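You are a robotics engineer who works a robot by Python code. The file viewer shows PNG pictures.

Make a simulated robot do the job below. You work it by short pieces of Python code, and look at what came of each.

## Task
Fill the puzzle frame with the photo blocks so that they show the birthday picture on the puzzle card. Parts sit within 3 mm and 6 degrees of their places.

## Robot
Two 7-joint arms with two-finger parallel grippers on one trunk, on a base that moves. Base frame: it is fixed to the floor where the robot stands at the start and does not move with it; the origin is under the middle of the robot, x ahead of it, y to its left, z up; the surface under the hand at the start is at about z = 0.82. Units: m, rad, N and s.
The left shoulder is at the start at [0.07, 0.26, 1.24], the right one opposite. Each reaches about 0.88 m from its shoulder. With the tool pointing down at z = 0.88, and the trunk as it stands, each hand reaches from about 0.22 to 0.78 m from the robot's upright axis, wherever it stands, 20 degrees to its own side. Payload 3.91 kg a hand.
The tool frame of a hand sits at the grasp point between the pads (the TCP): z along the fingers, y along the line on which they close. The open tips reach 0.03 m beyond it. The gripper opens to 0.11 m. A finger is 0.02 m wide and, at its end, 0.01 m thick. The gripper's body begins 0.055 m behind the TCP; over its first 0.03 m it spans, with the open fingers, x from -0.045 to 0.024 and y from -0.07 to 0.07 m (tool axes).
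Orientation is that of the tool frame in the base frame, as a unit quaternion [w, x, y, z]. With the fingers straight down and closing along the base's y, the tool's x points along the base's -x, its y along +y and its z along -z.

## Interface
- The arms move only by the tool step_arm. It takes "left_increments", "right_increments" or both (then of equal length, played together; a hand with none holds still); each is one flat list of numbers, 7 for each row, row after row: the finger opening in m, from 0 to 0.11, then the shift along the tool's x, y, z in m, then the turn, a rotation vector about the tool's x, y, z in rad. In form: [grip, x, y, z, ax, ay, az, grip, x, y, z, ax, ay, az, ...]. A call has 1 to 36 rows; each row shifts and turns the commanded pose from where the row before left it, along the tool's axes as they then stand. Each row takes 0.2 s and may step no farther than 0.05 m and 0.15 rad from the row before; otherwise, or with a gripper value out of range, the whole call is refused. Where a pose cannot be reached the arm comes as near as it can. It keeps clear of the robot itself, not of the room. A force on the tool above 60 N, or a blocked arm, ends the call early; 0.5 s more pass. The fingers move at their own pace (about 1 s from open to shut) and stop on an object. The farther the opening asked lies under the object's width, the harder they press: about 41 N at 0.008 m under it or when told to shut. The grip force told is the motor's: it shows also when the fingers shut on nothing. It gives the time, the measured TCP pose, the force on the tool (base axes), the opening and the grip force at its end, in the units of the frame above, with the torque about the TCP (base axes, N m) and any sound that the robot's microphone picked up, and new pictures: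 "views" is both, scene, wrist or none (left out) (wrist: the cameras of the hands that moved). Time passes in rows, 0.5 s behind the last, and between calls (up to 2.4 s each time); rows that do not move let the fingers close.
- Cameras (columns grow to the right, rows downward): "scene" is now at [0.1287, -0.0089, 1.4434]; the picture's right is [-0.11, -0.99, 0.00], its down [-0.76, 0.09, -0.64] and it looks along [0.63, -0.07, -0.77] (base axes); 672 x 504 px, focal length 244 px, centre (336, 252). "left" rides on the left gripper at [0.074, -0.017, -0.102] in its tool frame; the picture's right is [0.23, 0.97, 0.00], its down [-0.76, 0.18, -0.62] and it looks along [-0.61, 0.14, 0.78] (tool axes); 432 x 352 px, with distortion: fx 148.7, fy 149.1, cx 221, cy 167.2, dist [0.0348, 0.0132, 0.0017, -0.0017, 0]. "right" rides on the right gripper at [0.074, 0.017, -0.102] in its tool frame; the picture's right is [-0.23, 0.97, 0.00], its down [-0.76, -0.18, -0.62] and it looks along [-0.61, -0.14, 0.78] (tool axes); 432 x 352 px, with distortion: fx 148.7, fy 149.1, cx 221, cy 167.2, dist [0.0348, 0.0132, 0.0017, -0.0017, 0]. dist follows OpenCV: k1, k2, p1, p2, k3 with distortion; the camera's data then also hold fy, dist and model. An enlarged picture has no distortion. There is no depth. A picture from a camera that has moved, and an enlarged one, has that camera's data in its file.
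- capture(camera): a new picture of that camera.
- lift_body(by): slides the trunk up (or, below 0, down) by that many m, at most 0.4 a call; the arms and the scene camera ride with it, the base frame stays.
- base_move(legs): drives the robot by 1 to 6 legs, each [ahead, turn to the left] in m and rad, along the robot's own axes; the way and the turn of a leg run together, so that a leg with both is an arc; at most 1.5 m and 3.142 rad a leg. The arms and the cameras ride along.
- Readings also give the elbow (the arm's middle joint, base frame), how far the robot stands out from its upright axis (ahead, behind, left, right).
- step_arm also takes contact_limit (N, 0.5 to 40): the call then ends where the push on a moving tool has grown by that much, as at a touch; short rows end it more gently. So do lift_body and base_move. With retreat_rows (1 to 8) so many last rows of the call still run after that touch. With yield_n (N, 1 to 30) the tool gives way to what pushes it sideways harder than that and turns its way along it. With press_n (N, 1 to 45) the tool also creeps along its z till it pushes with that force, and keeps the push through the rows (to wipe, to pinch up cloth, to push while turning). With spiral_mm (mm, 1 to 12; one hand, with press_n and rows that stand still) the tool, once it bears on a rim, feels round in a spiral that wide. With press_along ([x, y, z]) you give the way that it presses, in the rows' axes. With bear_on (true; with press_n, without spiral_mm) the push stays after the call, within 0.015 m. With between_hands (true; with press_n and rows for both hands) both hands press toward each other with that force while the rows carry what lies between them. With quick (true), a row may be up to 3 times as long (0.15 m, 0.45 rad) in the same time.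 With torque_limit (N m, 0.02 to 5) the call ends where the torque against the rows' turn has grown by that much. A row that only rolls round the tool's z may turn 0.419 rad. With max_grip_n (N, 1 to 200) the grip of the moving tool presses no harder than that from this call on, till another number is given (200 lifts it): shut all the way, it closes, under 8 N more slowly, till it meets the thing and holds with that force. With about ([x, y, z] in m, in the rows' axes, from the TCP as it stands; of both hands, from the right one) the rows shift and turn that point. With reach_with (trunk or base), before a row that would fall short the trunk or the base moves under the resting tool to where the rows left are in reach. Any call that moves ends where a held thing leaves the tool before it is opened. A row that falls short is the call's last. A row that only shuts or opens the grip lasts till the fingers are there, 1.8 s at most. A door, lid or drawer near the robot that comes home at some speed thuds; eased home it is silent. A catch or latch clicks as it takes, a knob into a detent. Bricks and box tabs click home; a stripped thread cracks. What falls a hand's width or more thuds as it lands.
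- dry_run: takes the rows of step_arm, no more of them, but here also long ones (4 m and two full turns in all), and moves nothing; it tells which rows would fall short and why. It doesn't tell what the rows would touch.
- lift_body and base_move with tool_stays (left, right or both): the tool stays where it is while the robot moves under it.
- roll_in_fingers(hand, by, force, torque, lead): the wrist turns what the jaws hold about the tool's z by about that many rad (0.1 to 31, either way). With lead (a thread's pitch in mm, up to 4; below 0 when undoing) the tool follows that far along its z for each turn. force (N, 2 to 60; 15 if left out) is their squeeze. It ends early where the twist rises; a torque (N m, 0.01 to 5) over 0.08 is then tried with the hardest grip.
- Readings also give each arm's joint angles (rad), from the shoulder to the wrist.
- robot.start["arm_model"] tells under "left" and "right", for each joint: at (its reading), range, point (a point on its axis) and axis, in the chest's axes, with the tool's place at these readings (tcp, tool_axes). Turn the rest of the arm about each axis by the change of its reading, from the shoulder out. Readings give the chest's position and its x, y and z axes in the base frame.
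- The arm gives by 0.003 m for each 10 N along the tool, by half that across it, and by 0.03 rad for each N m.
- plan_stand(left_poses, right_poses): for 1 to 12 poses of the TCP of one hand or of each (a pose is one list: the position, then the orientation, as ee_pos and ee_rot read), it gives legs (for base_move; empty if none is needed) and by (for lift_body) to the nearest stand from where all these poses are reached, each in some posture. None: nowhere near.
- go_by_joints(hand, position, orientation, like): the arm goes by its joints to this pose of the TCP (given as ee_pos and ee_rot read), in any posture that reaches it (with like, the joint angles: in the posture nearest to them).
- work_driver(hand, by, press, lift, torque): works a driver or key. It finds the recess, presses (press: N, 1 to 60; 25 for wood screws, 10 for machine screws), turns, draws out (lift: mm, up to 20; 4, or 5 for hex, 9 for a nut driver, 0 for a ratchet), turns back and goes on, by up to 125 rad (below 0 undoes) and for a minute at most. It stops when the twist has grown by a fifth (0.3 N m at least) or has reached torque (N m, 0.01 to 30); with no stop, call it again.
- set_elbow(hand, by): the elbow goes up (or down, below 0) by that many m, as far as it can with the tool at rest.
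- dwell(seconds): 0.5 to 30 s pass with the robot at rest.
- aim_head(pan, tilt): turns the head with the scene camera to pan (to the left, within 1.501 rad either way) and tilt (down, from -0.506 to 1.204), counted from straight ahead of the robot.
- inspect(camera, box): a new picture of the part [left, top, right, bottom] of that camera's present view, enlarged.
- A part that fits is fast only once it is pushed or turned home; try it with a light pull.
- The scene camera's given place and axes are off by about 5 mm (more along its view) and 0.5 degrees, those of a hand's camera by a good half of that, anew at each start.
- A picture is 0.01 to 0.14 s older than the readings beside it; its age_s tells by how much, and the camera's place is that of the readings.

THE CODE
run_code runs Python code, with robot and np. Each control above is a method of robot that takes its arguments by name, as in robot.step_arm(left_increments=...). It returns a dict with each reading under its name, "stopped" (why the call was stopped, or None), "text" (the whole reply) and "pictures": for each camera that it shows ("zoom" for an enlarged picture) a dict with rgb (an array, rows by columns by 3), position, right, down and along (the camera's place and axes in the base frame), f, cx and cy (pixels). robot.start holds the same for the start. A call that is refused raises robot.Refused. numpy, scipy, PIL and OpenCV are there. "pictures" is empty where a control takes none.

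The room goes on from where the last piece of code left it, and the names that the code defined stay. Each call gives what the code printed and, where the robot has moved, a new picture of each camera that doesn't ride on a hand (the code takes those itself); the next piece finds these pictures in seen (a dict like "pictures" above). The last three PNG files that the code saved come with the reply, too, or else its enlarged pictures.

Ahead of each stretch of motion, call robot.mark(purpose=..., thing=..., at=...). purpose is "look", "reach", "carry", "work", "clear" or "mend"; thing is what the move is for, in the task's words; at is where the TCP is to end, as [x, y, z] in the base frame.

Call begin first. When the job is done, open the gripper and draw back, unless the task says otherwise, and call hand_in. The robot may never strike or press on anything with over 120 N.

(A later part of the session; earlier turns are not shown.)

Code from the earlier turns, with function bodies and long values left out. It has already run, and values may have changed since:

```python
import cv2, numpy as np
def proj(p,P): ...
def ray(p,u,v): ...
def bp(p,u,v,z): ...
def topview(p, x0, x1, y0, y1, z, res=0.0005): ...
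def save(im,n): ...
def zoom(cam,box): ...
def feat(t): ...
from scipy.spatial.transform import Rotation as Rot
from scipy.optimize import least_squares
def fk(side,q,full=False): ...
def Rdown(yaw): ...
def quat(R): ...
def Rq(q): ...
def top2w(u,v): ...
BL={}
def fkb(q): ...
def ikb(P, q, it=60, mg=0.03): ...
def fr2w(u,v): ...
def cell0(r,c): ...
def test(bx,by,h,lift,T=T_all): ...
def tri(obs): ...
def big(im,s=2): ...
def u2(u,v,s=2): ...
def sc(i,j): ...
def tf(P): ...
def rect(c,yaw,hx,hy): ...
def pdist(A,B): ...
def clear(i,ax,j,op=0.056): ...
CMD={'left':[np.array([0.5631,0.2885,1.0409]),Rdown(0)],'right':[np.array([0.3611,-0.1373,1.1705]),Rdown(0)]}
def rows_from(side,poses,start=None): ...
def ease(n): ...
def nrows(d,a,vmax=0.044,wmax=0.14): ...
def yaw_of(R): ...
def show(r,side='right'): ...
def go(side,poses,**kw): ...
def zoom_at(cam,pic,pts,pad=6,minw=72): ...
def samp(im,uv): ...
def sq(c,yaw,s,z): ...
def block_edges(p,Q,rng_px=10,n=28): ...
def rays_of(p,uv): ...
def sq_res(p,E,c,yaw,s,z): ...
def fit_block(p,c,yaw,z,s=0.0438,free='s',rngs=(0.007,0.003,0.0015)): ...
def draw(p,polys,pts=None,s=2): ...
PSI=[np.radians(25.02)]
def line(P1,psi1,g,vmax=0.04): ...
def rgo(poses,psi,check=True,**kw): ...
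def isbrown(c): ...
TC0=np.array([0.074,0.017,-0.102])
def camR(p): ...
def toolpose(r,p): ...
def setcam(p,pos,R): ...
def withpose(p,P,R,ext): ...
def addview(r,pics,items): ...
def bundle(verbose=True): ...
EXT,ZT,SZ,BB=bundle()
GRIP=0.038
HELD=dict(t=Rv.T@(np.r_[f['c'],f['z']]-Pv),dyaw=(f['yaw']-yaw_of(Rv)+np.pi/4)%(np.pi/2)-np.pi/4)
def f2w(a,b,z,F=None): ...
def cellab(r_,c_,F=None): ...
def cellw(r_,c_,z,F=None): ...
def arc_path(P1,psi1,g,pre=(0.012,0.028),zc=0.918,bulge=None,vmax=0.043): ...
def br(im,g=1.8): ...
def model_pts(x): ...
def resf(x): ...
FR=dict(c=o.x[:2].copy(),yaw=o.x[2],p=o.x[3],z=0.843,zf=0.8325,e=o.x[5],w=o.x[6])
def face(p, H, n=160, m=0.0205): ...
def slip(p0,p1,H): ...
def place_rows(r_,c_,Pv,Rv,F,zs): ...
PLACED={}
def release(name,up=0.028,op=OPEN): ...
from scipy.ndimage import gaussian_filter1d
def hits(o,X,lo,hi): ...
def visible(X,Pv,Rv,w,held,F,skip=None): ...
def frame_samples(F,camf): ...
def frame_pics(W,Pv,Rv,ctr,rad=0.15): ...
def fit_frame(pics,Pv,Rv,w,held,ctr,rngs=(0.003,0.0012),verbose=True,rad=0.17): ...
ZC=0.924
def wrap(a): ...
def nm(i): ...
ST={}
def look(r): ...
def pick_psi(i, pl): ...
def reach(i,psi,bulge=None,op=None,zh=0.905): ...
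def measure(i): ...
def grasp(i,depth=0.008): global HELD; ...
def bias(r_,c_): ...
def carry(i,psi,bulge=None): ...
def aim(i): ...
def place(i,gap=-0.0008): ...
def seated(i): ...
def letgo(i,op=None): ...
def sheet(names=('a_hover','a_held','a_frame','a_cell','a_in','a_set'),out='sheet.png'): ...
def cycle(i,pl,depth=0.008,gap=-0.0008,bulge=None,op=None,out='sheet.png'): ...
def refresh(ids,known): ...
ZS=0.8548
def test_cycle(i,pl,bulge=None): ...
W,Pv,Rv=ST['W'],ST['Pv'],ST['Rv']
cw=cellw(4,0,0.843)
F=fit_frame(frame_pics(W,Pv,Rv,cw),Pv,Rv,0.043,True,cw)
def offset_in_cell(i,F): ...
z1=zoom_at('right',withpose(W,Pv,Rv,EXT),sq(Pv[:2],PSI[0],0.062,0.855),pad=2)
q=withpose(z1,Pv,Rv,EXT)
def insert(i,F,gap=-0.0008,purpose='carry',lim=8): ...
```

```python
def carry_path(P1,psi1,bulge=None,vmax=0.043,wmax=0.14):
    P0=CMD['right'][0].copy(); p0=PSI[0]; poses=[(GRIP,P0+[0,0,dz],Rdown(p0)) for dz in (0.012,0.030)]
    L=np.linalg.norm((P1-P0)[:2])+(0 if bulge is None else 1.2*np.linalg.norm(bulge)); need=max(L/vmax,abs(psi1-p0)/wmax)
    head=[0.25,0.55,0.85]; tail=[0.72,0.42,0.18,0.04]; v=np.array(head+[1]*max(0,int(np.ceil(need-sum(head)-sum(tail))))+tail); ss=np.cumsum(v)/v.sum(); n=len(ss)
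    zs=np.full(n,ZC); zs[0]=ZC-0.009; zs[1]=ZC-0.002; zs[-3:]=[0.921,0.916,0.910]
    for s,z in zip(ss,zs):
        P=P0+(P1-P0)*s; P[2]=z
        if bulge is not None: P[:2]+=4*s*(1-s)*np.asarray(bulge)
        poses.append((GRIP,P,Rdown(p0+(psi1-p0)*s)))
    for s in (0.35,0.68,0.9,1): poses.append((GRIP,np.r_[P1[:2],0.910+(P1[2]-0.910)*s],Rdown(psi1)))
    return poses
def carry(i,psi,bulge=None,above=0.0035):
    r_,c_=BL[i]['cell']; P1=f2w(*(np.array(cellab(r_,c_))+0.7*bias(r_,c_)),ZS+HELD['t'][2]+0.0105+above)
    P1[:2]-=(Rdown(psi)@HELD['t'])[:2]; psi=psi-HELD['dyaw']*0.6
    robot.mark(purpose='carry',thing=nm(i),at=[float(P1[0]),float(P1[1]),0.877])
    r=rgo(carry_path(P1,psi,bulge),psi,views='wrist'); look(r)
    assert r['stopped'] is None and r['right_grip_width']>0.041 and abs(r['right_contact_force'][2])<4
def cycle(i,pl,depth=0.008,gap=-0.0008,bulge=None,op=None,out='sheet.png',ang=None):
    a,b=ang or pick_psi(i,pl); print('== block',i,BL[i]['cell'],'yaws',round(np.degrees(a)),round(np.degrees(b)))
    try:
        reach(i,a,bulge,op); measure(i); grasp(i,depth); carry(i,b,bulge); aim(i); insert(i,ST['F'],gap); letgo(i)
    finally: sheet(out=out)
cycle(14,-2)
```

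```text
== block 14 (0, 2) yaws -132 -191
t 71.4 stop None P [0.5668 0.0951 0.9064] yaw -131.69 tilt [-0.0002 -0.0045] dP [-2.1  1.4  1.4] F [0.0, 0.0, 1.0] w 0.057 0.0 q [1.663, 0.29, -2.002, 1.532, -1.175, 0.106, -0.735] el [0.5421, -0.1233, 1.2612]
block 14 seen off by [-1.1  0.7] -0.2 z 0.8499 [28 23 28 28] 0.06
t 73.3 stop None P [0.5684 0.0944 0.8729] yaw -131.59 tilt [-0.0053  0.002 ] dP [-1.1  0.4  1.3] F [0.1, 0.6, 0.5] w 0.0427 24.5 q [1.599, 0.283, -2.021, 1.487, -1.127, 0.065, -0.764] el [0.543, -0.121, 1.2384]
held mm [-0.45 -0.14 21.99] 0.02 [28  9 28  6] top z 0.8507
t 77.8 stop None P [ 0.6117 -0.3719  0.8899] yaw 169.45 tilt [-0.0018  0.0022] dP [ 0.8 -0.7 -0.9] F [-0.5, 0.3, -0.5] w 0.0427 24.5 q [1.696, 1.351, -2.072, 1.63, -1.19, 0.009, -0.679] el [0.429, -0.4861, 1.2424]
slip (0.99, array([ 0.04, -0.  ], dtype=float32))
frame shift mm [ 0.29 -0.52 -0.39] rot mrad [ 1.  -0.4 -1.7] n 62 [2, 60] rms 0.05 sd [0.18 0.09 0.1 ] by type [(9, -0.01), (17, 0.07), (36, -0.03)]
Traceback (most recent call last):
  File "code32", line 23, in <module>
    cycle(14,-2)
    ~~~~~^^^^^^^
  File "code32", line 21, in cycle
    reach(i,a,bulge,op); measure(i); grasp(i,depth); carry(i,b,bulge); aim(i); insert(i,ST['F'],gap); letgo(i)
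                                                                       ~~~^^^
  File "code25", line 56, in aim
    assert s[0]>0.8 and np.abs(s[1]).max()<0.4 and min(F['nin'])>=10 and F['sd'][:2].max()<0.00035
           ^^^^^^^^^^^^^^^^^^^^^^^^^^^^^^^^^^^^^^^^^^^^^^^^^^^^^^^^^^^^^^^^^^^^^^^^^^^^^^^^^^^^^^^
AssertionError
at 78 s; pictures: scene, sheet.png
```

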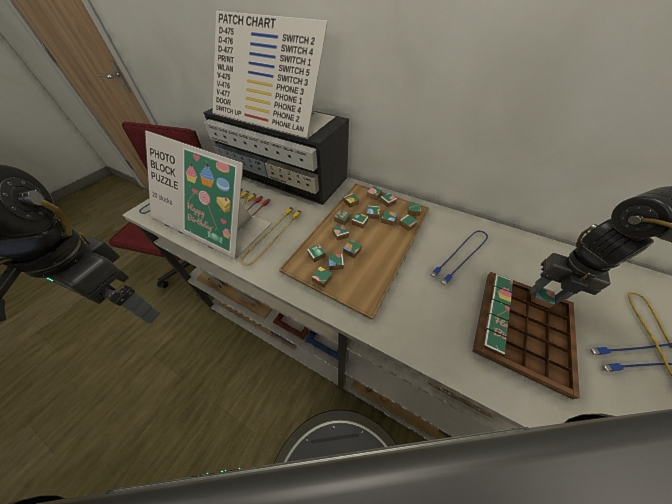

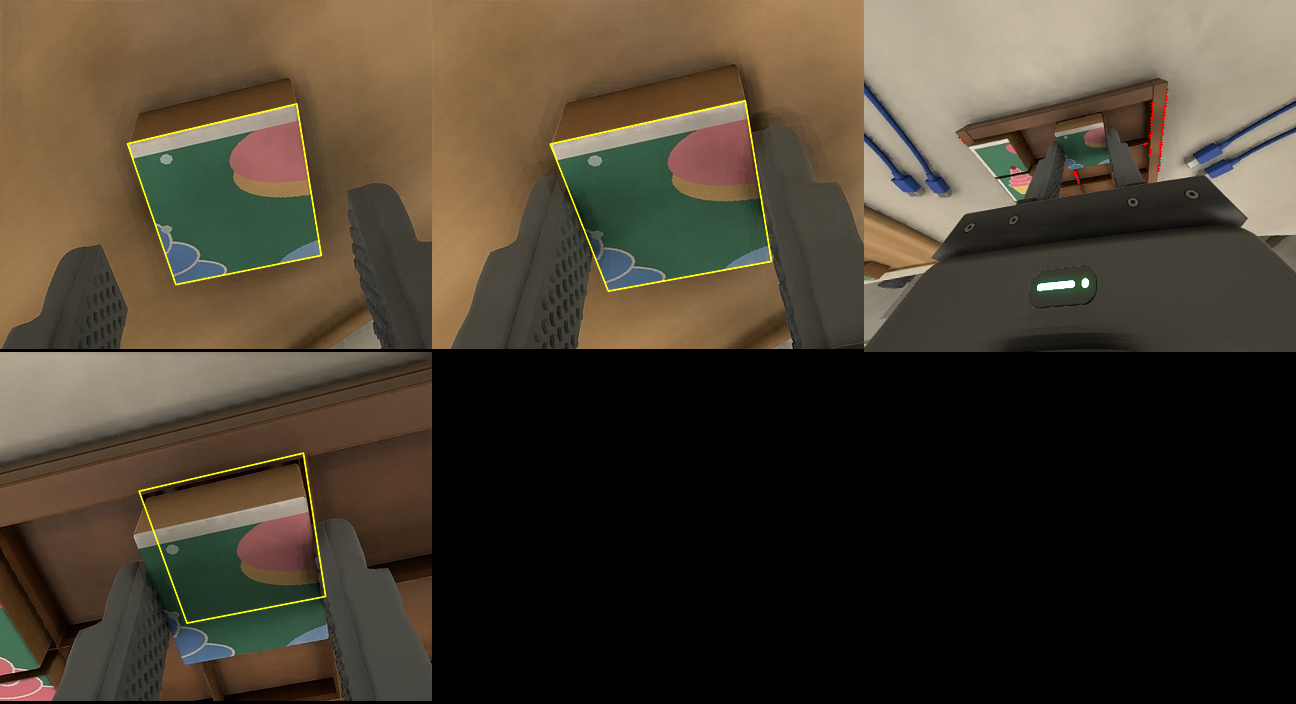

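```python
def frame_samples(F,camf):
    p=F['p'];A=2.5*p+F['e'];B=2*p+F['e'];w=F['w']; S=[]; z=F['z']
    for ax,vals,half,oh in ((0,[(k-1.5)*p for k in range(4)],A,B),(1,[(k-1)*p for k in range(3)],B,A)):
        ts=np.arange(-oh+0.004,oh-0.003,0.003)
        cross=np.array([(k-1)*p for k in range(3)] if ax==0 else [(k-1.5)*p for k in range(4)])
        tin=ts[np.abs(ts[:,None]-cross).min(1)>0.006]; tout=np.arange(-oh-w+0.004,oh+w-0.003,0.003)
        for v in vals:
            sg=np.sign(v-camf[ax])
            if abs(v-camf[ax])>0.025: S+=[(ax,v-sg*0.00015,t,sg,0,z) for t in tin]
        for sg in (1,-1):
            if sg*(sg*half-camf[ax])>0.035: S+=[(ax,sg*(half+0.0002),t,sg,1,z) for t in tin]
            if sg*(sg*(half+w)-camf[ax])>0.004: S+=[(ax,sg*(half+w),t,sg,2,z) for t in tout]
            if sg*(sg*(half+w)-camf[ax])<-0.012: S+=[(ax,sg*(half+w),t,sg,3,0.8214) for t in tout]
            if sg*(sg*half-camf[ax])<-0.012: S+=[(ax,sg*half,t,sg,4,z) for t in tin]
    for (r_,c_) in PLACED:
        ab=cellab(r_,c_,F)
        for ax in (0,1):
            for sg in (1,-1): S+=[(ax,ab[ax]+sg*SZ/2,ab[1-ax]+t,sg,5,ZS) for t in np.linspace(-0.017,0.017,6)]
    return np.array(S)
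def fit_frame(pics,Pv,Rv,w,held,ctr,rngs=(0.003,0.001),verbose=True,rad=0.16):
    F=dict(FR); camw=Pv+Rv@(TC0+EXT[:3]); x=np.zeros(6); c3=np.r_[ctr[:2],F['z']]
    Rf=Rot.from_euler('z',F['yaw']).as_matrix(); camf=(camw-np.r_[F['c'],0])@Rf
    S=frame_samples(F,camf); ax=S[:,0].astype(int)
    X=f2w(np.where(ax==0,S[:,1],S[:,2]),np.where(ax==0,S[:,2],S[:,1]),S[:,5]); N=Rf[:,:2].T[ax]*S[:,3:4]
    ok=(np.linalg.norm(X-c3,axis=1)<rad); up=np.outer(S[:,4]==5,[0,0,0.0017])
    for dn in (-0.0012,0,0.0012): ok&=visible(X+N*dn+up,Pv,Rv,w,held,F)
    S,X,N,ax=S[ok],X[ok],N[ok],ax[ok]; Tn=np.cross(N,[0,0,1.]); sig_=np.array([2,2,2,3,3,5])[S[:,4].astype(int)]*1e-4
    mv=lambda x,X: c3+x[:3]+Rot.from_rotvec(x[3:]).apply(X-c3)
    qs=[withpose(p,Pv,Rv,EXT) for p in pics]; ims=[p['rgb'].astype(np.float32) for p in pics]
    for rg in rngs:
        ts=np.arange(-rg-0.0008,rg+0.00081,0.0001); D=np.zeros((len(X),3)); got=np.zeros(len(X),bool); Xm=mv(x,X)
        for q,im in zip(qs,ims):
            G=Xm[:,None]+ts[None,:,None]*N[:,None]; uv=proj(q,G); H_,W_=im.shape[:2]
            ins=(uv[...,0].min(1)>3)&(uv[...,0].max(1)<W_-4)&(uv[...,1].min(1)>3)&(uv[...,1].max(1)<H_-4)&~got&(((Xm-q['position'])@q['along'])>0.03)
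            if not ins.any(): continue
            pr=sum(samp(im,proj(q,G[ins]+Tn[ins][:,None]*dt)) for dt in (-0.001,-0.0005,0,0.0005,0.001))/5
            typ=S[ins,4][:,None]; nrm=lambda s:s/(s.mean(1,keepdims=True)+5); dd=lambda s:gaussian_filter1d(s,2,axis=1,order=1)
            gl=dd(nrm(pr.mean(-1))); gb=dd(nrm(pr[...,2])); gr=dd(nrm((pr[...,2]+3)/(pr[...,0]+3)*100)); gg=-dd(nrm(pr[...,1]+pr[...,2]))
            g=np.select([typ<=1,typ==2,typ==3,typ==4,typ==5],[gl,gb,gr*1.5,np.abs(gl),gg])
            g[:,:8]=0; g[:,-8:]=0; k=g.argmax(1); ii=np.arange(len(k))
            gm,g0,gp=g[ii,k-1],g[ii,k],g[ii,np.minimum(k+1,len(ts)-1)]; off=0.5*(gm-gp)/(gm-2*g0+gp-1e-12)
            t=ts[k]+np.clip(off,-1,1)*0.0001; good=(g0>0.012)&(k>8)&(k<len(ts)-9)
            idx=np.where(ins)[0]; D[idx[good]]=(Xm[ins]+t[:,None]*N[ins])[good]-camw; got[idx[good]]=True
        def res(x):
            Rx=Rot.from_rotvec(x[3:]); nz=Rx.apply([0,0,1.]); Xm=mv(x,X[got])
            Y=camw+D[got]*(((Xm-camw)@nz)/(D[got]@nz))[:,None]
            return ((Y-Xm)*Rx.apply(N[got])).sum(1)
        for fs in (3,1):
            o=least_squares(lambda x:np.r_[res(x)/sig_[got],x[:2]/0.004,x[2]/0.0004,x[3:5]/0.0008,x[5]/0.01],x,loss='cauchy',f_scale=fs,x_scale=[1,1,1,10,10,10]); x=o.x
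    e=res(x); inl=np.abs(e)<2*sig_[got]; sd=np.sqrt(np.diag(np.linalg.inv(o.jac.T@o.jac))); nin=[int((inl&(ax[got]==a)).sum()) for a in (0,1)]
    if verbose: print('frame shift mm',(x[:3]*1000).round(2),'rot',(x[3:]*1000).round(1),'n',len(X),nin,'sd',(sd[:3]*1000).round(2),'types',[(int((inl&(S[got,4]==t)).sum()),round(float(np.median(e[S[got,4]==t]))*1000,2) if (S[got,4]==t).any() else None) for t in range(6)])
    c=mv(x,np.r_[F['c'],F['z']]); F['c']=c[:2]; F['yaw']=F['yaw']+x[5]; F['dz']=x[2]; F['x']=x; F['sd']=sd; F['pts']=(camw+D[got])[inl]; F['nin']=nin
    return F
try: aim(14); offset_in_cell(14,ST['F'])
finally: sheet()
```

```text
slip (0.99, array([ 0.04, -0.  ], dtype=float32))
frame shift mm [-1.69 -0.04 -0.35] rot [ 0.  -0.2 -1.4] n 185 [69, 75] sd [0.05 0.05 0.08] types [(7, -0.13), (17, -0.08), (36, 0.02), (68, -0.01), (1, 0.21), (15, -0.22)]
foot offset (far, left, above rim) mm [ 2.44 -0.    3.59] deg 0.2
at 78 s; pictures: sheet.png
```

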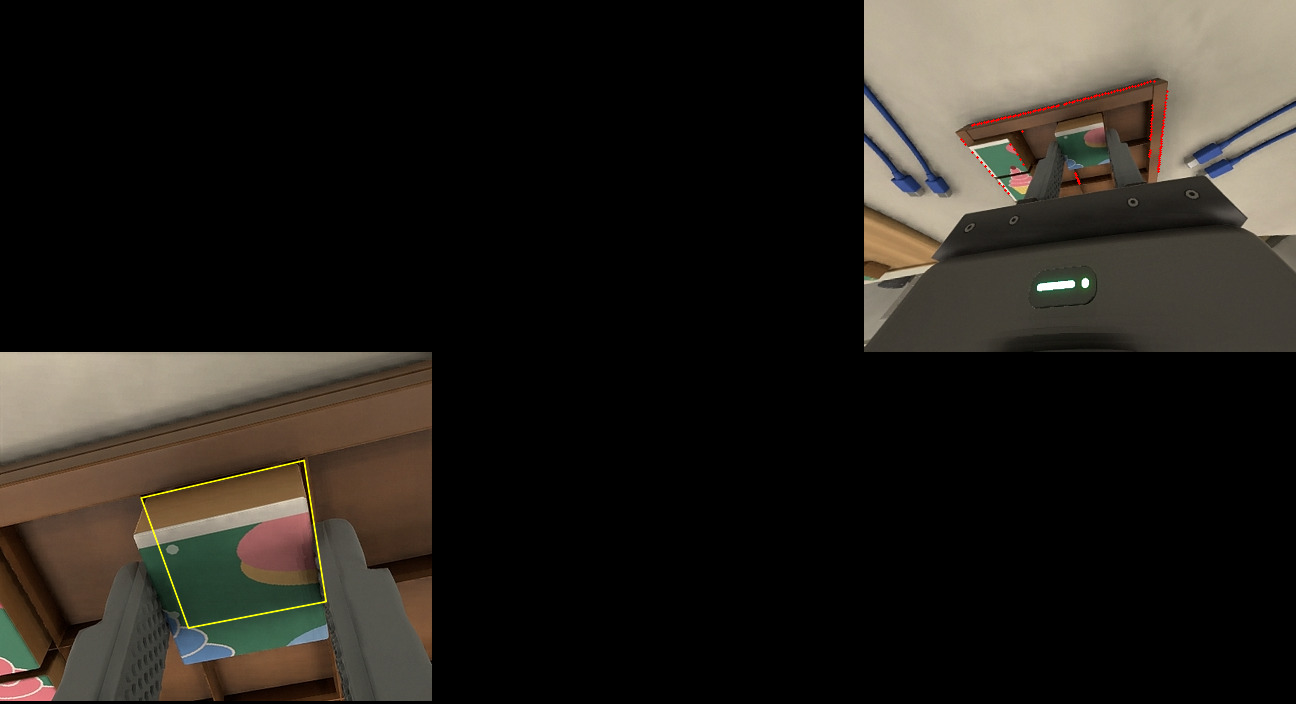

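```python
def rectf(pics,Pv,Rv,F,a0,a1,b0,b1,z,res=0.0001):
    A,B=np.meshgrid(np.arange(a1,a0,-res),np.arange(b1,b0,-res),indexing='ij'); X=f2w(A,B,z,F); out=np.zeros(A.shape+(3,),np.uint8)
    for p in pics:
        q=withpose(p,Pv,Rv,EXT); uv=proj(q,X).astype(np.float32); H_,W_=p['rgb'].shape[:2]
        m=(uv[...,0]>=1)&(uv[...,0]<W_-2)&(uv[...,1]>=1)&(uv[...,1]<H_-2)
        out[m]=cv2.remap(np.ascontiguousarray(p['rgb']),uv[...,0],uv[...,1],cv2.INTER_CUBIC)[m]
    return out
W,Pv,Rv=ST['W'],ST['Pv'],ST['Rv']
pics=frame_pics(W,Pv,Rv,cellw(0,2,0.843))+[zoom_at('right',withpose(W,Pv,Rv,EXT),f2w(np.array([0.06,0.06,0.15,0.15]),np.array([-0.06,0.02,-0.06,0.02]),0.843),pad=2)]
a1,b1=0.15,0.02
im=br(rectf(pics,Pv,Rv,FR,0.06,a1,-0.11,b1,0.843),1.9)
p=FR['p'];A=2.5*p+FR['e'];B=2*p+FR['e'];w=FR['w']
for a in (A,A+w,1.5*p): 
    for x in range(0,im.shape[1],60): cv2.line(im,(x,int(round((a1-a)*1e4))),(x+15,int(round((a1-a)*1e4))),(0,255,255),1)
for b in (0,-p,-B,-B-w):
    for y in range(0,im.shape[0],60): cv2.line(im,(int(round((b1-b)*1e4)),y),(int(round((b1-b)*1e4)),y+15),(0,255,255),1)
camw=Pv+Rv@(TC0+EXT[:3]); camf=Rot.from_euler('z',-FR['yaw']).apply(camw-np.r_[FR['c'],0]); print(camf)
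for zz_ in (0.8214,0.8325):
    ae=camf[0]+(A+w-camf[0])*(camw[2]-0.843)/(camw[2]-zz_)
    for x in range(30,im.shape[1],60): cv2.line(im,(x,int(round((a1-ae)*1e4))),(x+15,int(round((a1-ae)*1e4))),(255,0,255),1)
save(im,'a.png')
```

```text
[ 0.16972901 -0.04225174  0.99013743]
at 78 s; pictures: a.png
```

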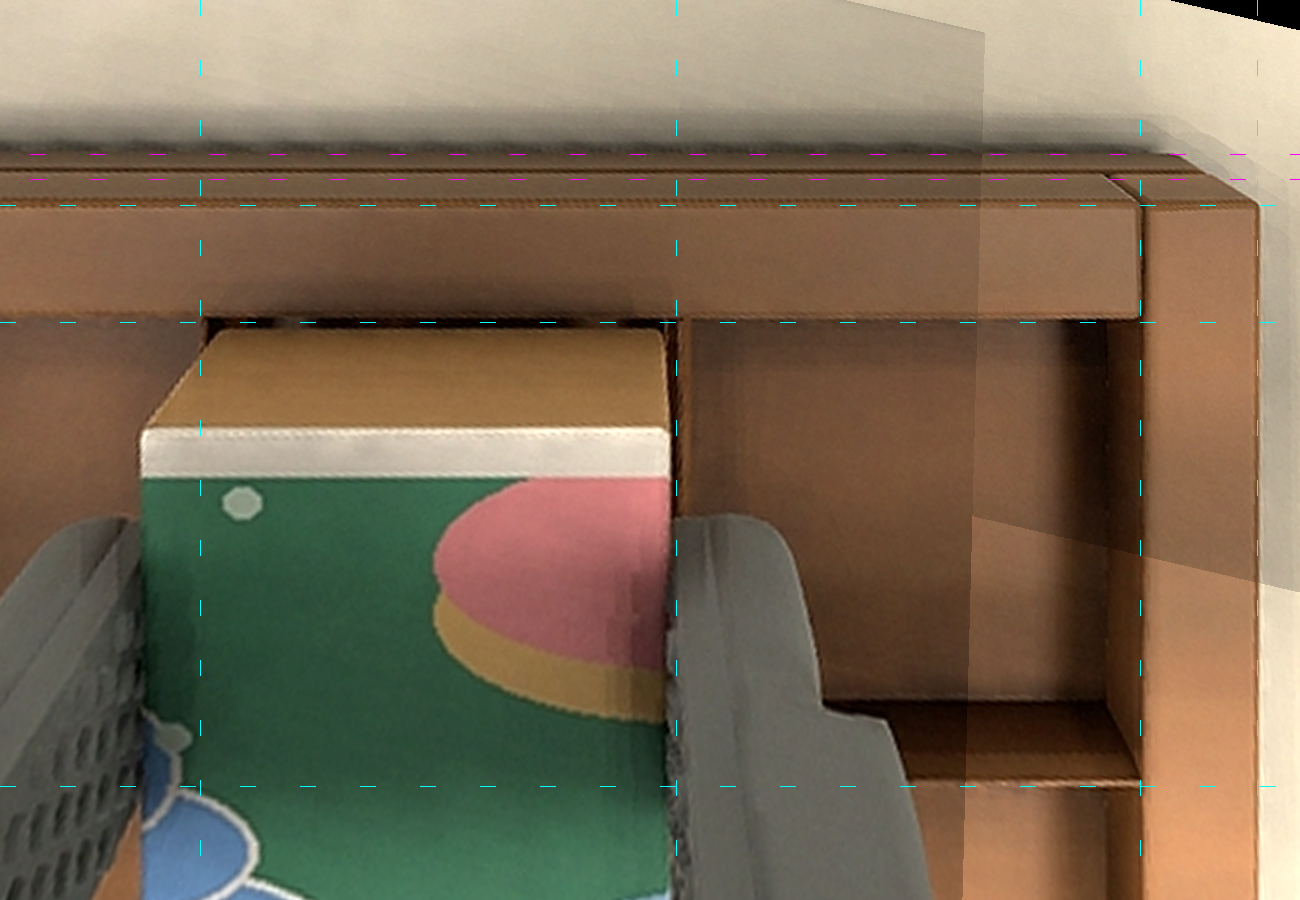

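```python
HB=0.024
def frame_samples(F,camf):
    p=F['p'];A=2.5*p+F['e'];B=2*p+F['e'];w=F['w']; S=[]; z=F['z']
    for ax,vals,half,oh in ((0,[(k-1.5)*p for k in range(4)],A,B),(1,[(k-1)*p for k in range(3)],B,A)):
        ts=np.arange(-oh+0.004,oh-0.003,0.003)
        cross=np.array([(k-1)*p for k in range(3)] if ax==0 else [(k-1.5)*p for k in range(4)])
        tin=ts[np.abs(ts[:,None]-cross).min(1)>0.004]; tout=np.arange(-oh-w+0.004,oh+w-0.003,0.003)
        for v in vals:
            sg=np.sign(v-camf[ax])
            if abs(v-camf[ax])>0.025: S+=[(ax,v-sg*0.00015,t,sg,0,z) for t in tin]
        for sg in (1,-1):
            if sg*(sg*half-camf[ax])>0.035: S+=[(ax,sg*(half+0.0002),t,sg,1,z) for t in tin]
            if sg*(sg*(half+w)-camf[ax])>0.004: S+=[(ax,sg*(half+w),t,sg,2,z) for t in tout]
            if sg*(sg*(half+w)-camf[ax])<-0.025: S+=[(ax,sg*(half+w),t,sg,3,0.8304) for t in tout[::2]]
            if sg*(sg*half-camf[ax])<-0.012: S+=[(ax,sg*half,t,sg,4,z) for t in tin]
    for (r_,c_) in PLACED:
        ab=cellab(r_,c_,F)
        for ax in (0,1):
            for sg in (1,-1): S+=[(ax,ab[ax]+sg*(SZ/2-0.0001),ab[1-ax]+t,sg,5,ZS) for t in np.linspace(-0.017,0.017,6)]
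    return np.array(S)
def fit_frame(pics,Pv,Rv,w,held,ctr,rngs=(0.0022,0.0009),verbose=True,rad=0.16):
    F=dict(FR); camw=Pv+Rv@(TC0+EXT[:3]); x=np.zeros(6); c3=np.r_[ctr[:2],F['z']]
    Rf=Rot.from_euler('z',F['yaw']).as_matrix(); camf=(camw-np.r_[F['c'],0])@Rf
    S=frame_samples(F,camf); ax=S[:,0].astype(int)
    X=f2w(np.where(ax==0,S[:,1],S[:,2]),np.where(ax==0,S[:,2],S[:,1]),S[:,5]); N=Rf[:,:2].T[ax]*S[:,3:4]
    ok=(np.linalg.norm(X-c3,axis=1)<rad); up=np.outer(S[:,4]==5,[0,0,0.0017])
    for dn in (-0.001,0,0.001): ok&=visible(X+N*dn+up,Pv,Rv,w,held,F)
    S,X,N,ax=S[ok],X[ok],N[ok],ax[ok]; Tn=np.cross(N,[0,0,1.]); sig_=np.array([2,2,2,3,3,5])[S[:,4].astype(int)]*1e-4
    mv=lambda x,X: c3+x[:3]+Rot.from_rotvec(x[3:]).apply(X-c3)
    qs=[withpose(p,Pv,Rv,EXT) for p in pics]; ims=[p['rgb'].astype(np.float32) for p in pics]
    for rg in rngs:
        ts=np.arange(-rg-0.0008,rg+0.00081,0.0001); D=np.zeros((len(X),3)); got=np.zeros(len(X),bool); Xm=mv(x,X)
        for q,im in zip(qs,ims):
            G=Xm[:,None]+ts[None,:,None]*N[:,None]; uv=proj(q,G); H_,W_=im.shape[:2]
            ins=(uv[...,0].min(1)>3)&(uv[...,0].max(1)<W_-4)&(uv[...,1].min(1)>3)&(uv[...,1].max(1)<H_-4)&~got&(((Xm-q['position'])@q['along'])>0.03)
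            if not ins.any(): continue
            pr=sum(samp(im,proj(q,G[ins]+Tn[ins][:,None]*dt)) for dt in (-0.001,-0.0005,0,0.0005,0.001))/5
            typ=S[ins,4][:,None]; nrm=lambda s:s/(s.mean(1,keepdims=True)+5); dd=lambda s:gaussian_filter1d(s,2,axis=1,order=1)
            lum=nrm(pr.mean(-1)); gl=dd(lum); gb=dd(nrm(pr[...,2])); gg=-dd(nrm(pr[...,1]+pr[...,2]))
            s1=gaussian_filter1d(lum,1,axis=1); gs=(np.minimum(np.roll(s1,5,1),np.roll(s1,-5,1))-s1)*0.12
            g=np.select([typ<=1,typ==2,typ==3,typ==4,typ==5],[gl,gb,gs,np.abs(gl)*(2 if rg<0.001 else 1),gg])
            g[:,:8]=0; g[:,-8:]=0; k=g.argmax(1); ii=np.arange(len(k))
            gm,g0,gp=g[ii,k-1],g[ii,k],g[ii,np.minimum(k+1,len(ts)-1)]; off=0.5*(gm-gp)/(gm-2*g0+gp-1e-12)
            t=ts[k]+np.clip(off,-1,1)*0.0001; good=(g0>0.012)&(k>8)&(k<len(ts)-9)
            idx=np.where(ins)[0]; D[idx[good]]=(Xm[ins]+t[:,None]*N[ins])[good]-camw; got[idx[good]]=True
        def res(x):
            Rx=Rot.from_rotvec(x[3:]); nz=Rx.apply([0,0,1.]); Xm=mv(x,X[got])
            Y=camw+D[got]*(((Xm-camw)@nz)/(D[got]@nz))[:,None]
            return ((Y-Xm)*Rx.apply(N[got])).sum(1)
        for fs in (3,1):
            o=least_squares(lambda x:np.r_[res(x)/sig_[got],x[:2]/0.004,x[2]/0.0004,x[3:5]/0.0008,x[5]/0.01],x,loss='cauchy',f_scale=fs,x_scale=[1,1,1,10,10,10]); x=o.x
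    e=res(x); inl=np.abs(e)<2*sig_[got]; sd=np.sqrt(np.diag(np.linalg.inv(o.jac.T@o.jac))); nin=[int((inl&(ax[got]==a)).sum()) for a in (0,1)]
    if verbose: print('frame shift mm',(x[:3]*1000).round(2),'rot',(x[3:]*1000).round(1),'n',len(X),nin,'sd',(sd[:3]*1000).round(2),'types',[(int((inl&(S[got,4]==t)).sum()),round(float(np.median(e[S[got,4]==t]))*1000,2) if (S[got,4]==t).any() else None) for t in range(6)])
    c=mv(x,np.r_[F['c'],F['z']]); F['c']=c[:2]; F['yaw']=F['yaw']+x[5]; F['dz']=x[2]; F['x']=x; F['sd']=sd; F['pts']=(camw+D[got])[inl]; F['nin']=nin
    return F
def offset_in_cell(i,F):
    Pv,Rv=ST['Pv'],ST['Rv']; blk=Pv+Rv@(HELD['t']+[0,0,HB]); d=blk-cellw(*BL[i]['cell'],F['z']+F['dz'],F)
    o=Rot.from_euler('z',-F['yaw']).apply(d); dy=(yaw_of(Rv)+HELD['dyaw']-F['yaw']+np.pi/4)%(np.pi/2)-np.pi/4
    print('foot offset (far, left, above rim) mm',(o*1000).round(2),'deg',round(np.degrees(dy),2)); return o,dy
carry.__defaults__=(None,0.005)
try:
    aim(14); assert abs(ST['F']['x'][0]-0.0003)<0.0005
    insert(14,ST['F']); letgo(14)
finally: sheet()
```

```text
slip (0.99, array([ 0.04, -0.  ], dtype=float32))
frame shift mm [ 0.27 -0.41 -0.34] rot [ 0.2 -0.3 -1.3] n 154 [75, 76] sd [0.05 0.05 0.08] types [(9, -0.12), (18, -0.07), (36, 0.02), (35, -0.0), (23, 0.03), (30, -0.16)]
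foot offset (far, left, above rim) mm [0.44 0.   1.57] deg 0.2
t 79.3 stop None P [ 0.6109 -0.3722  0.876 ] yaw 169.09 tilt [0.0002 0.002 ] dP [ 0.8 -1.1  0. ] F [1.1, -0.4, 3.1] w 0.0427 23.9 q [1.656, 1.342, -2.079, 1.618, -1.143, 0.002, -0.672] el [0.4256, -0.4858, 1.2401]
block top above its seat, mm -0.7 slip (0.99, array([ 0.07, -0.  ], dtype=float32))
t 81.1 stop None P [ 0.6106 -0.3707  0.9056] yaw 169.09 tilt [0.0002 0.002 ] dP [0.5 0.4 1.6] F [-0.2, -0.6, -0.6] w 0.057 0.0 q [1.719, 1.368, -2.039, 1.648, -1.244, 0.009, -0.668] el [0.422, -0.4916, 1.2457]
seated: off [-0.3 -0.6] deg -0.2 z 0.8548 [28 24 27 27]
at 81 s; pictures: scene, sheet.png
```

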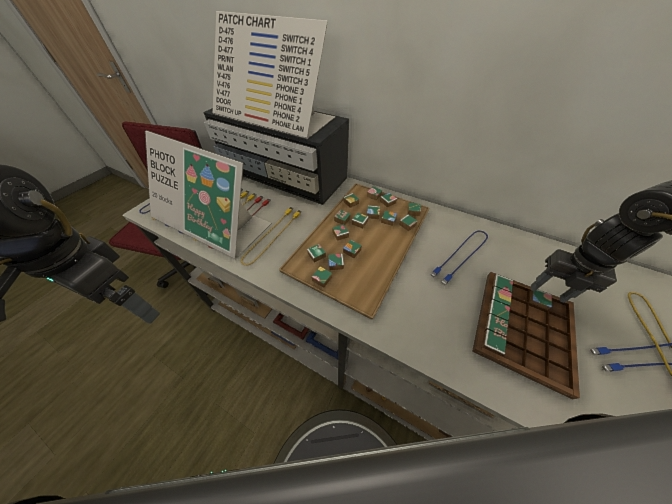

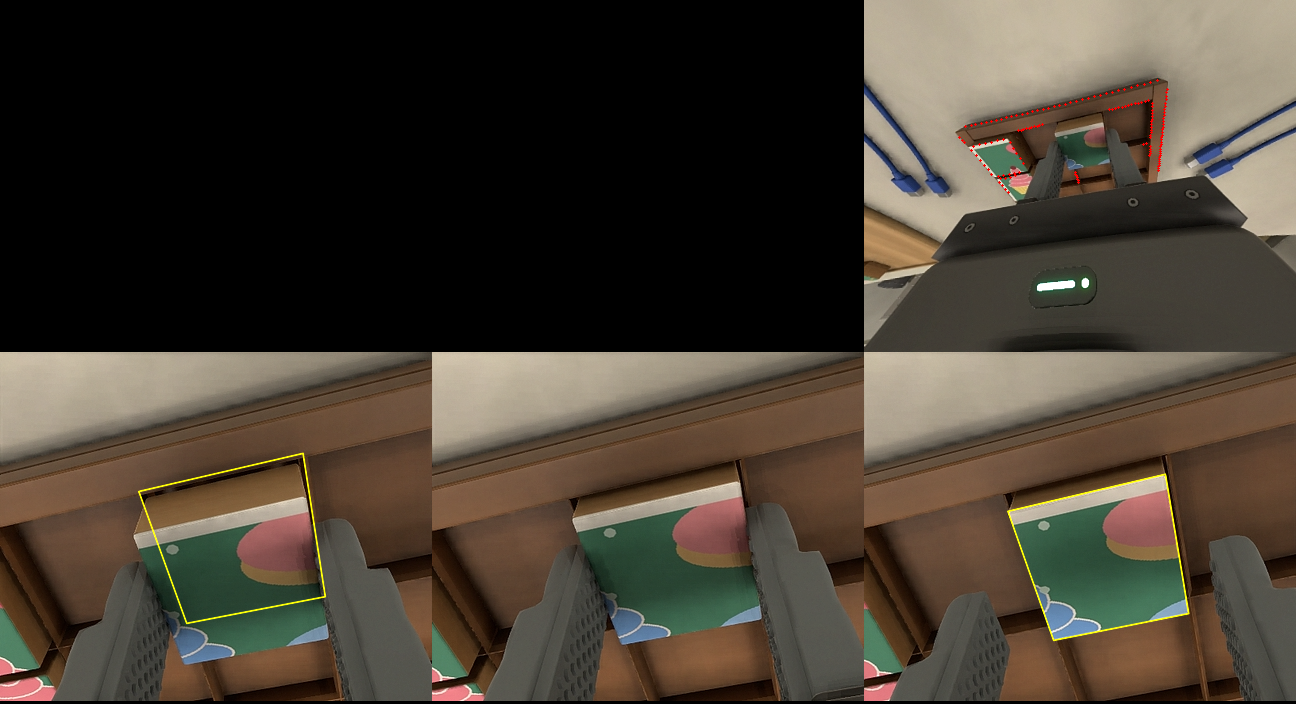

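```python
FR['c']=FR['c']+np.array([0.0001,-0.0002])
cycle(16,-1)
```

```text
== block 16 (0, 1) yaws -157 -101
t 85.0 stop None P [0.5609 0.2005 0.9047] yaw -156.68 tilt [-0.0004  0.002 ] dP [ 0.2 -1.6 -0.3] F [0.3, -0.4, 0.1] w 0.057 0.2 q [1.602, -0.009, -1.997, 1.122, -1.19, 0.209, -0.375] el [0.5028, -0.0177, 1.2493]
block 16 seen off by [-0.6 -1.1] 0.0 z 0.8509 [28 27 28 28] 0.04
t 87.2 stop None P [0.5579 0.2014 0.8724] yaw -156.68 tilt [0. 0.] dP [-2.5 -1.3  0.3] F [0.2, -0.3, -0.5] w 0.0431 24.1 q [1.559, -0.019, -2.016, 1.091, -1.164, 0.188, -0.389] el [0.5007, -0.0123, 1.2201]
held mm [ 0.59 -0.15 21.99] 0.02 [28  9 28  5] top z 0.8499
t 92.1 stop None P [ 0.6194 -0.3252  0.8917] yaw -100.55 tilt [0.0003 0.0028] dP [-0.  -0.1 -0.6] F [-1.3, -0.2, -0.4] w 0.0431 24.1 q [1.827, 1.241, -2.236, 1.684, -1.141, 0.037, -2.096] el [0.4524, -0.4604, 1.2559]
slip (0.992, array([0.03, 0.01], dtype=float32))
frame shift mm [-0.14 -0.56  0.22] rot [ 0.6 -2.5 -0. ] n 227 [101, 114] sd [0.04 0.04 0.16] types [(56, -0.03), (0, None), (75, -0.0), (0, None), (0, None), (84, 0.1)]
foot offset (far, left, above rim) mm [0.47 0.03 2.84] deg 0.07
t 93.9 stop None P [ 0.6179 -0.3259  0.8769] yaw -100.55 tilt [0.0018 0.0041] dP [-0.7 -1.   0.9] F [0.7, 2.3, -0.9] w 0.0431 23.8 q [1.805, 1.239, -2.243, 1.677, -1.112, 0.031, -2.1] el [0.4553, -0.4601, 1.2458]
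block top above its seat, mm -0.2 slip (0.992, array([ 0.04, -0.03], dtype=float32))
t 95.2 stop None P [ 0.6184 -0.3253  0.9017] yaw -100.71 tilt [-0.001   0.0044] dP [-0.2 -0.4 -2.3] F [-0.8, 0.1, -0.3] w 0.0569 0.0 q [1.808, 1.269, -2.136, 1.702, -1.223, 0.028, -2.101] el [0.4486, -0.4678, 1.2475]
seated: off [-0.1 -1.5] deg -0.1 z 0.8538 [28 28 26 27]
at 95 s; pictures: scene, sheet.png
```

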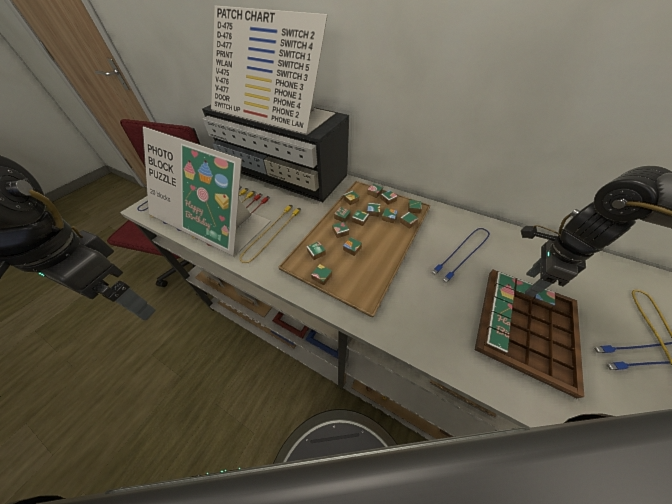

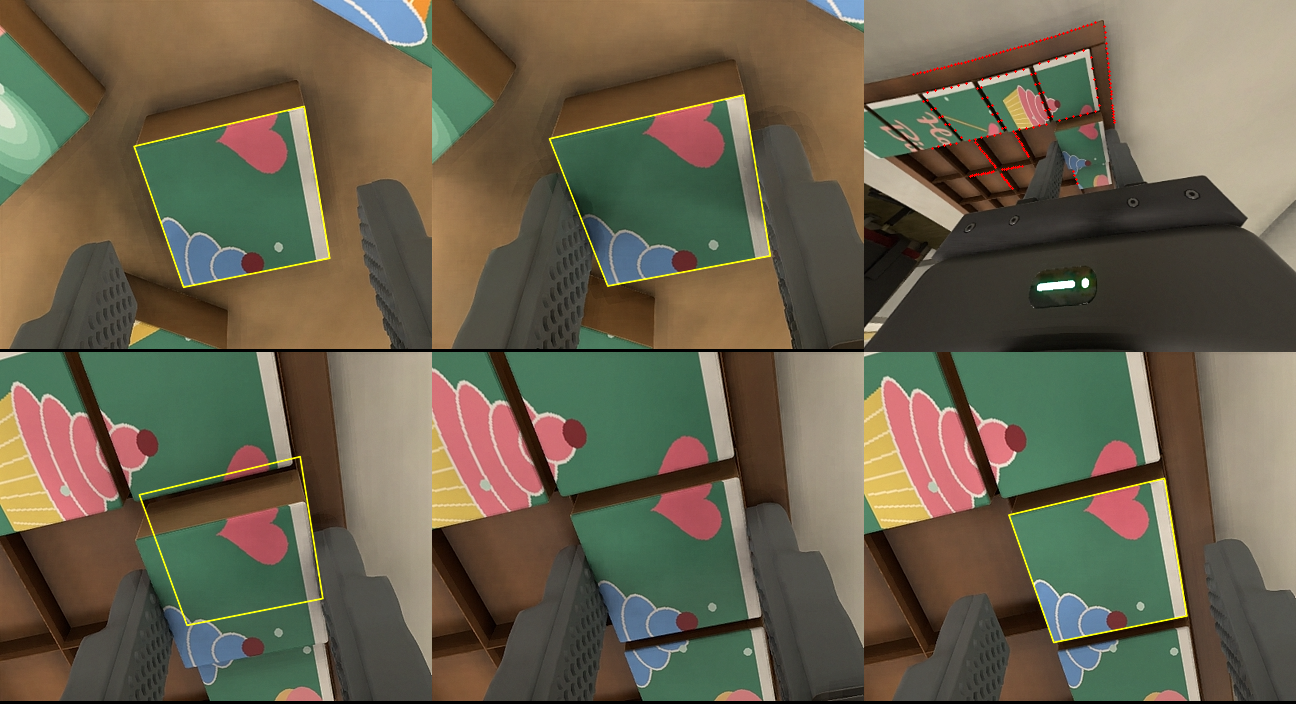

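```python
FR['c']=FR['c']+np.array([0,-0.0003])
cycle(17,-2)
```

```text
== block 17 (2, 2) yaws -105 -191
t 99.0 stop None P [0.4937 0.2246 0.9066] yaw -104.54 tilt [-0.004   0.0019] dP [-0.5  1.1  1.6] F [-0.2, 0.7, -0.5] w 0.0569 0.0 q [1.644, -0.063, -1.977, 1.309, -1.189, 0.178, -1.061] el [0.4915, 0.0037, 1.2518]
block 17 seen off by [-0.6 -0.1] 0.2 z 0.8503 [28 13 26 28] 0.04
t 100.9 stop None P [0.4952 0.2221 0.8717] yaw -104.38 tilt [-0.0037  0.0047] dP [ 1.  -0.4 -0.1] F [-0.2, -0.6, 0.0] w 0.0432 24.5 q [1.585, -0.068, -2.009, 1.274, -1.15, 0.14, -1.084] el [0.4919, 0.0025, 1.2284]
held mm [ 1.51 -0.23 21.78] 0.05 [26 19 28  0] top z 0.8504
t 106.1 stop None P [ 0.5168 -0.3551  0.8915] yaw 169.56 tilt [ 0.0036 -0.0043] dP [ 1.  -1.2 -0.6] F [0.4, 0.2, 0.0] w 0.0432 24.4 q [1.723, 1.522, -2.054, 2.046, -1.271, -0.147, -0.452] el [0.3742, -0.5259, 1.2339]
slip (0.987, array([ 0.06, -0.01], dtype=float32))
frame shift mm [ 0.19 -0.06 -0.18] rot [ 1.9 -0.6 -1.1] n 350 [67, 151] sd [0.05 0.04 0.07] types [(43, -0.01), (32, -0.04), (48, 0.01), (0, None), (0, None), (95, 0.16)]
foot offset (far, left, above rim) mm [ 1.02 -1.4   2.96] deg 0.33
t 107.8 stop None P [ 0.5157 -0.3531  0.8759] yaw 169.09 tilt [0.0006 0.006 ] dP [ 0.6 -0.8  0.1] F [0.0, -0.3, -0.2] w 0.0432 24.2 q [1.679, 1.506, -2.075, 2.023, -1.206, -0.161, -0.459] el [0.3806, -0.5207, 1.2282]
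block top above its seat, mm -0.3 slip (0.988, array([0.08, 0.01], dtype=float32))
t 109.3 stop None P [ 0.5146 -0.3527  0.9036] yaw 169.09 tilt [0.0006 0.006 ] dP [-0.5 -0.4 -0.2] F [-0.4, -0.1, -0.3] w 0.0572 0.0 q [1.733, 1.534, -2.011, 2.065, -1.316, -0.124, -0.429] el [0.3726, -0.5275, 1.2327]
seated: off [ 0.1 -0. ] deg -0.2 z 0.8542 [28 17 27 28]
at 109 s; pictures: scene, sheet.png
```

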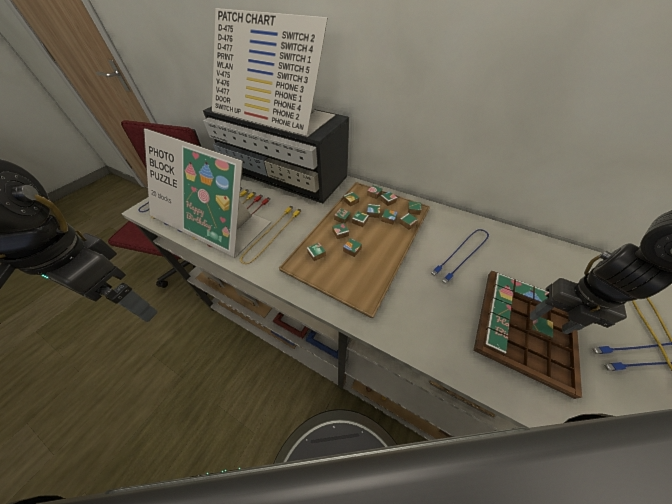

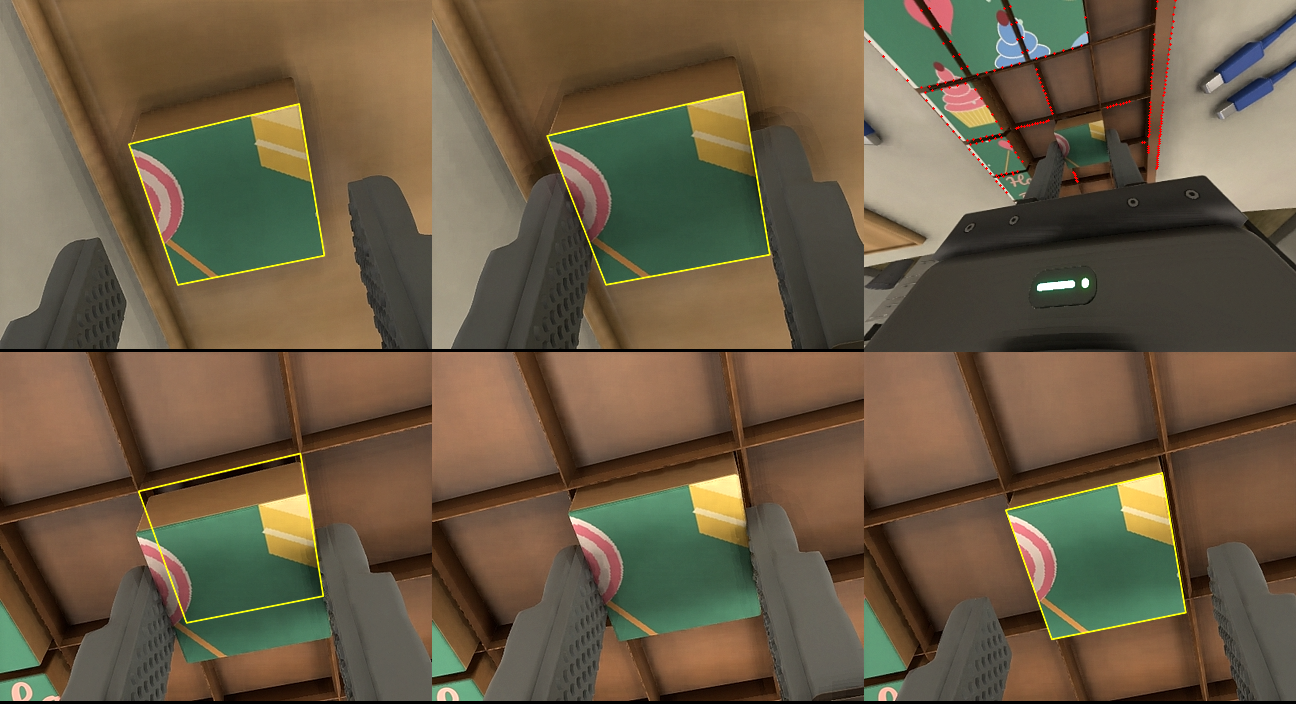

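```python
test_cycle(15,-2)
cycle(15,-2)
```

```text
15 -2 -220 -191 every row is in reach
== block 15 (4, 2) yaws -220 -191
t 113.3 stop None P [0.573  0.2736 0.9046] yaw 140.23 tilt [ 0.0012 -0.0026] dP [-2.   1.2 -0.4] F [0.0, 0.3, 0.6] w 0.0572 0.0 q [1.576, -0.349, -2.278, 0.522, -1.175, 0.599, 0.553] el [0.421, 0.0788, 1.2161]
block 15 seen off by [-0.3  0.8] -0.2 z 0.8502 [28 28 28 20] 0.07
t 115.3 stop None P [0.5763 0.2715 0.8718] yaw 139.76 tilt [-0.0005  0.0044] dP [-0.4 -0.4  0. ] F [-1.2, -0.6, 0.2] w 0.0428 24.4 q [1.494, -0.374, -2.414, 0.459, -1.052, 0.67, 0.618] el [0.4184, 0.0826, 1.191]
held mm [-2.01 -0.14 21.1 ] 0.27 [28  8 28  3] top z 0.8507
t 120.7 stop None P [ 0.4274 -0.3386  0.8924] yaw 169.09 tilt [-0.004   0.0004] dP [ 1.3 -1.8  1. ] F [-0.4, 0.2, 0.6] w 0.0428 24.1 q [1.792, 1.62, -2.189, 2.361, -1.293, -0.281, -0.239] el [0.3437, -0.5455, 1.2234]
slip (0.993, array([ 0.17, -0.01], dtype=float32))
frame shift mm [ 0.26 -0.16  0.72] rot [-0.1 -0.6 -0.9] n 292 [76, 118] sd [0.05 0.03 0.07] types [(38, 0.02), (31, 0.03), (52, -0.02), (0, None), (0, None), (73, -0.05)]
foot offset (far, left, above rim) mm [ 0.92 -1.5   3.58] deg 0.07
t 122.6 stop None P [ 0.427 -0.337  0.876] yaw 169.09 tilt [-0.004   0.0004] dP [ 1.2 -1.8  0.9] F [-2.2, 0.0, -0.9] w 0.0428 24.2 q [1.745, 1.595, -2.227, 2.33, -1.211, -0.323, -0.267] el [0.3487, -0.5413, 1.2239]
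block top above its seat, mm -0.1 slip (0.993, array([0.18, 0.01], dtype=float32))
t 124.0 stop None P [ 0.4263 -0.3366  0.9035] yaw 169.09 tilt [-0.0038  0.0024] dP [ 0.5 -1.4  0.4] F [0.7, 0.5, -0.9] w 0.0571 0.1 q [1.794, 1.63, -2.135, 2.386, -1.34, -0.25, -0.213] el [0.3405, -0.5457, 1.2274]
seated: off [0.4 0.1] deg -0.0 z 0.8551 [28 25 28 28]
at 124 s; pictures: scene, sheet.png
```

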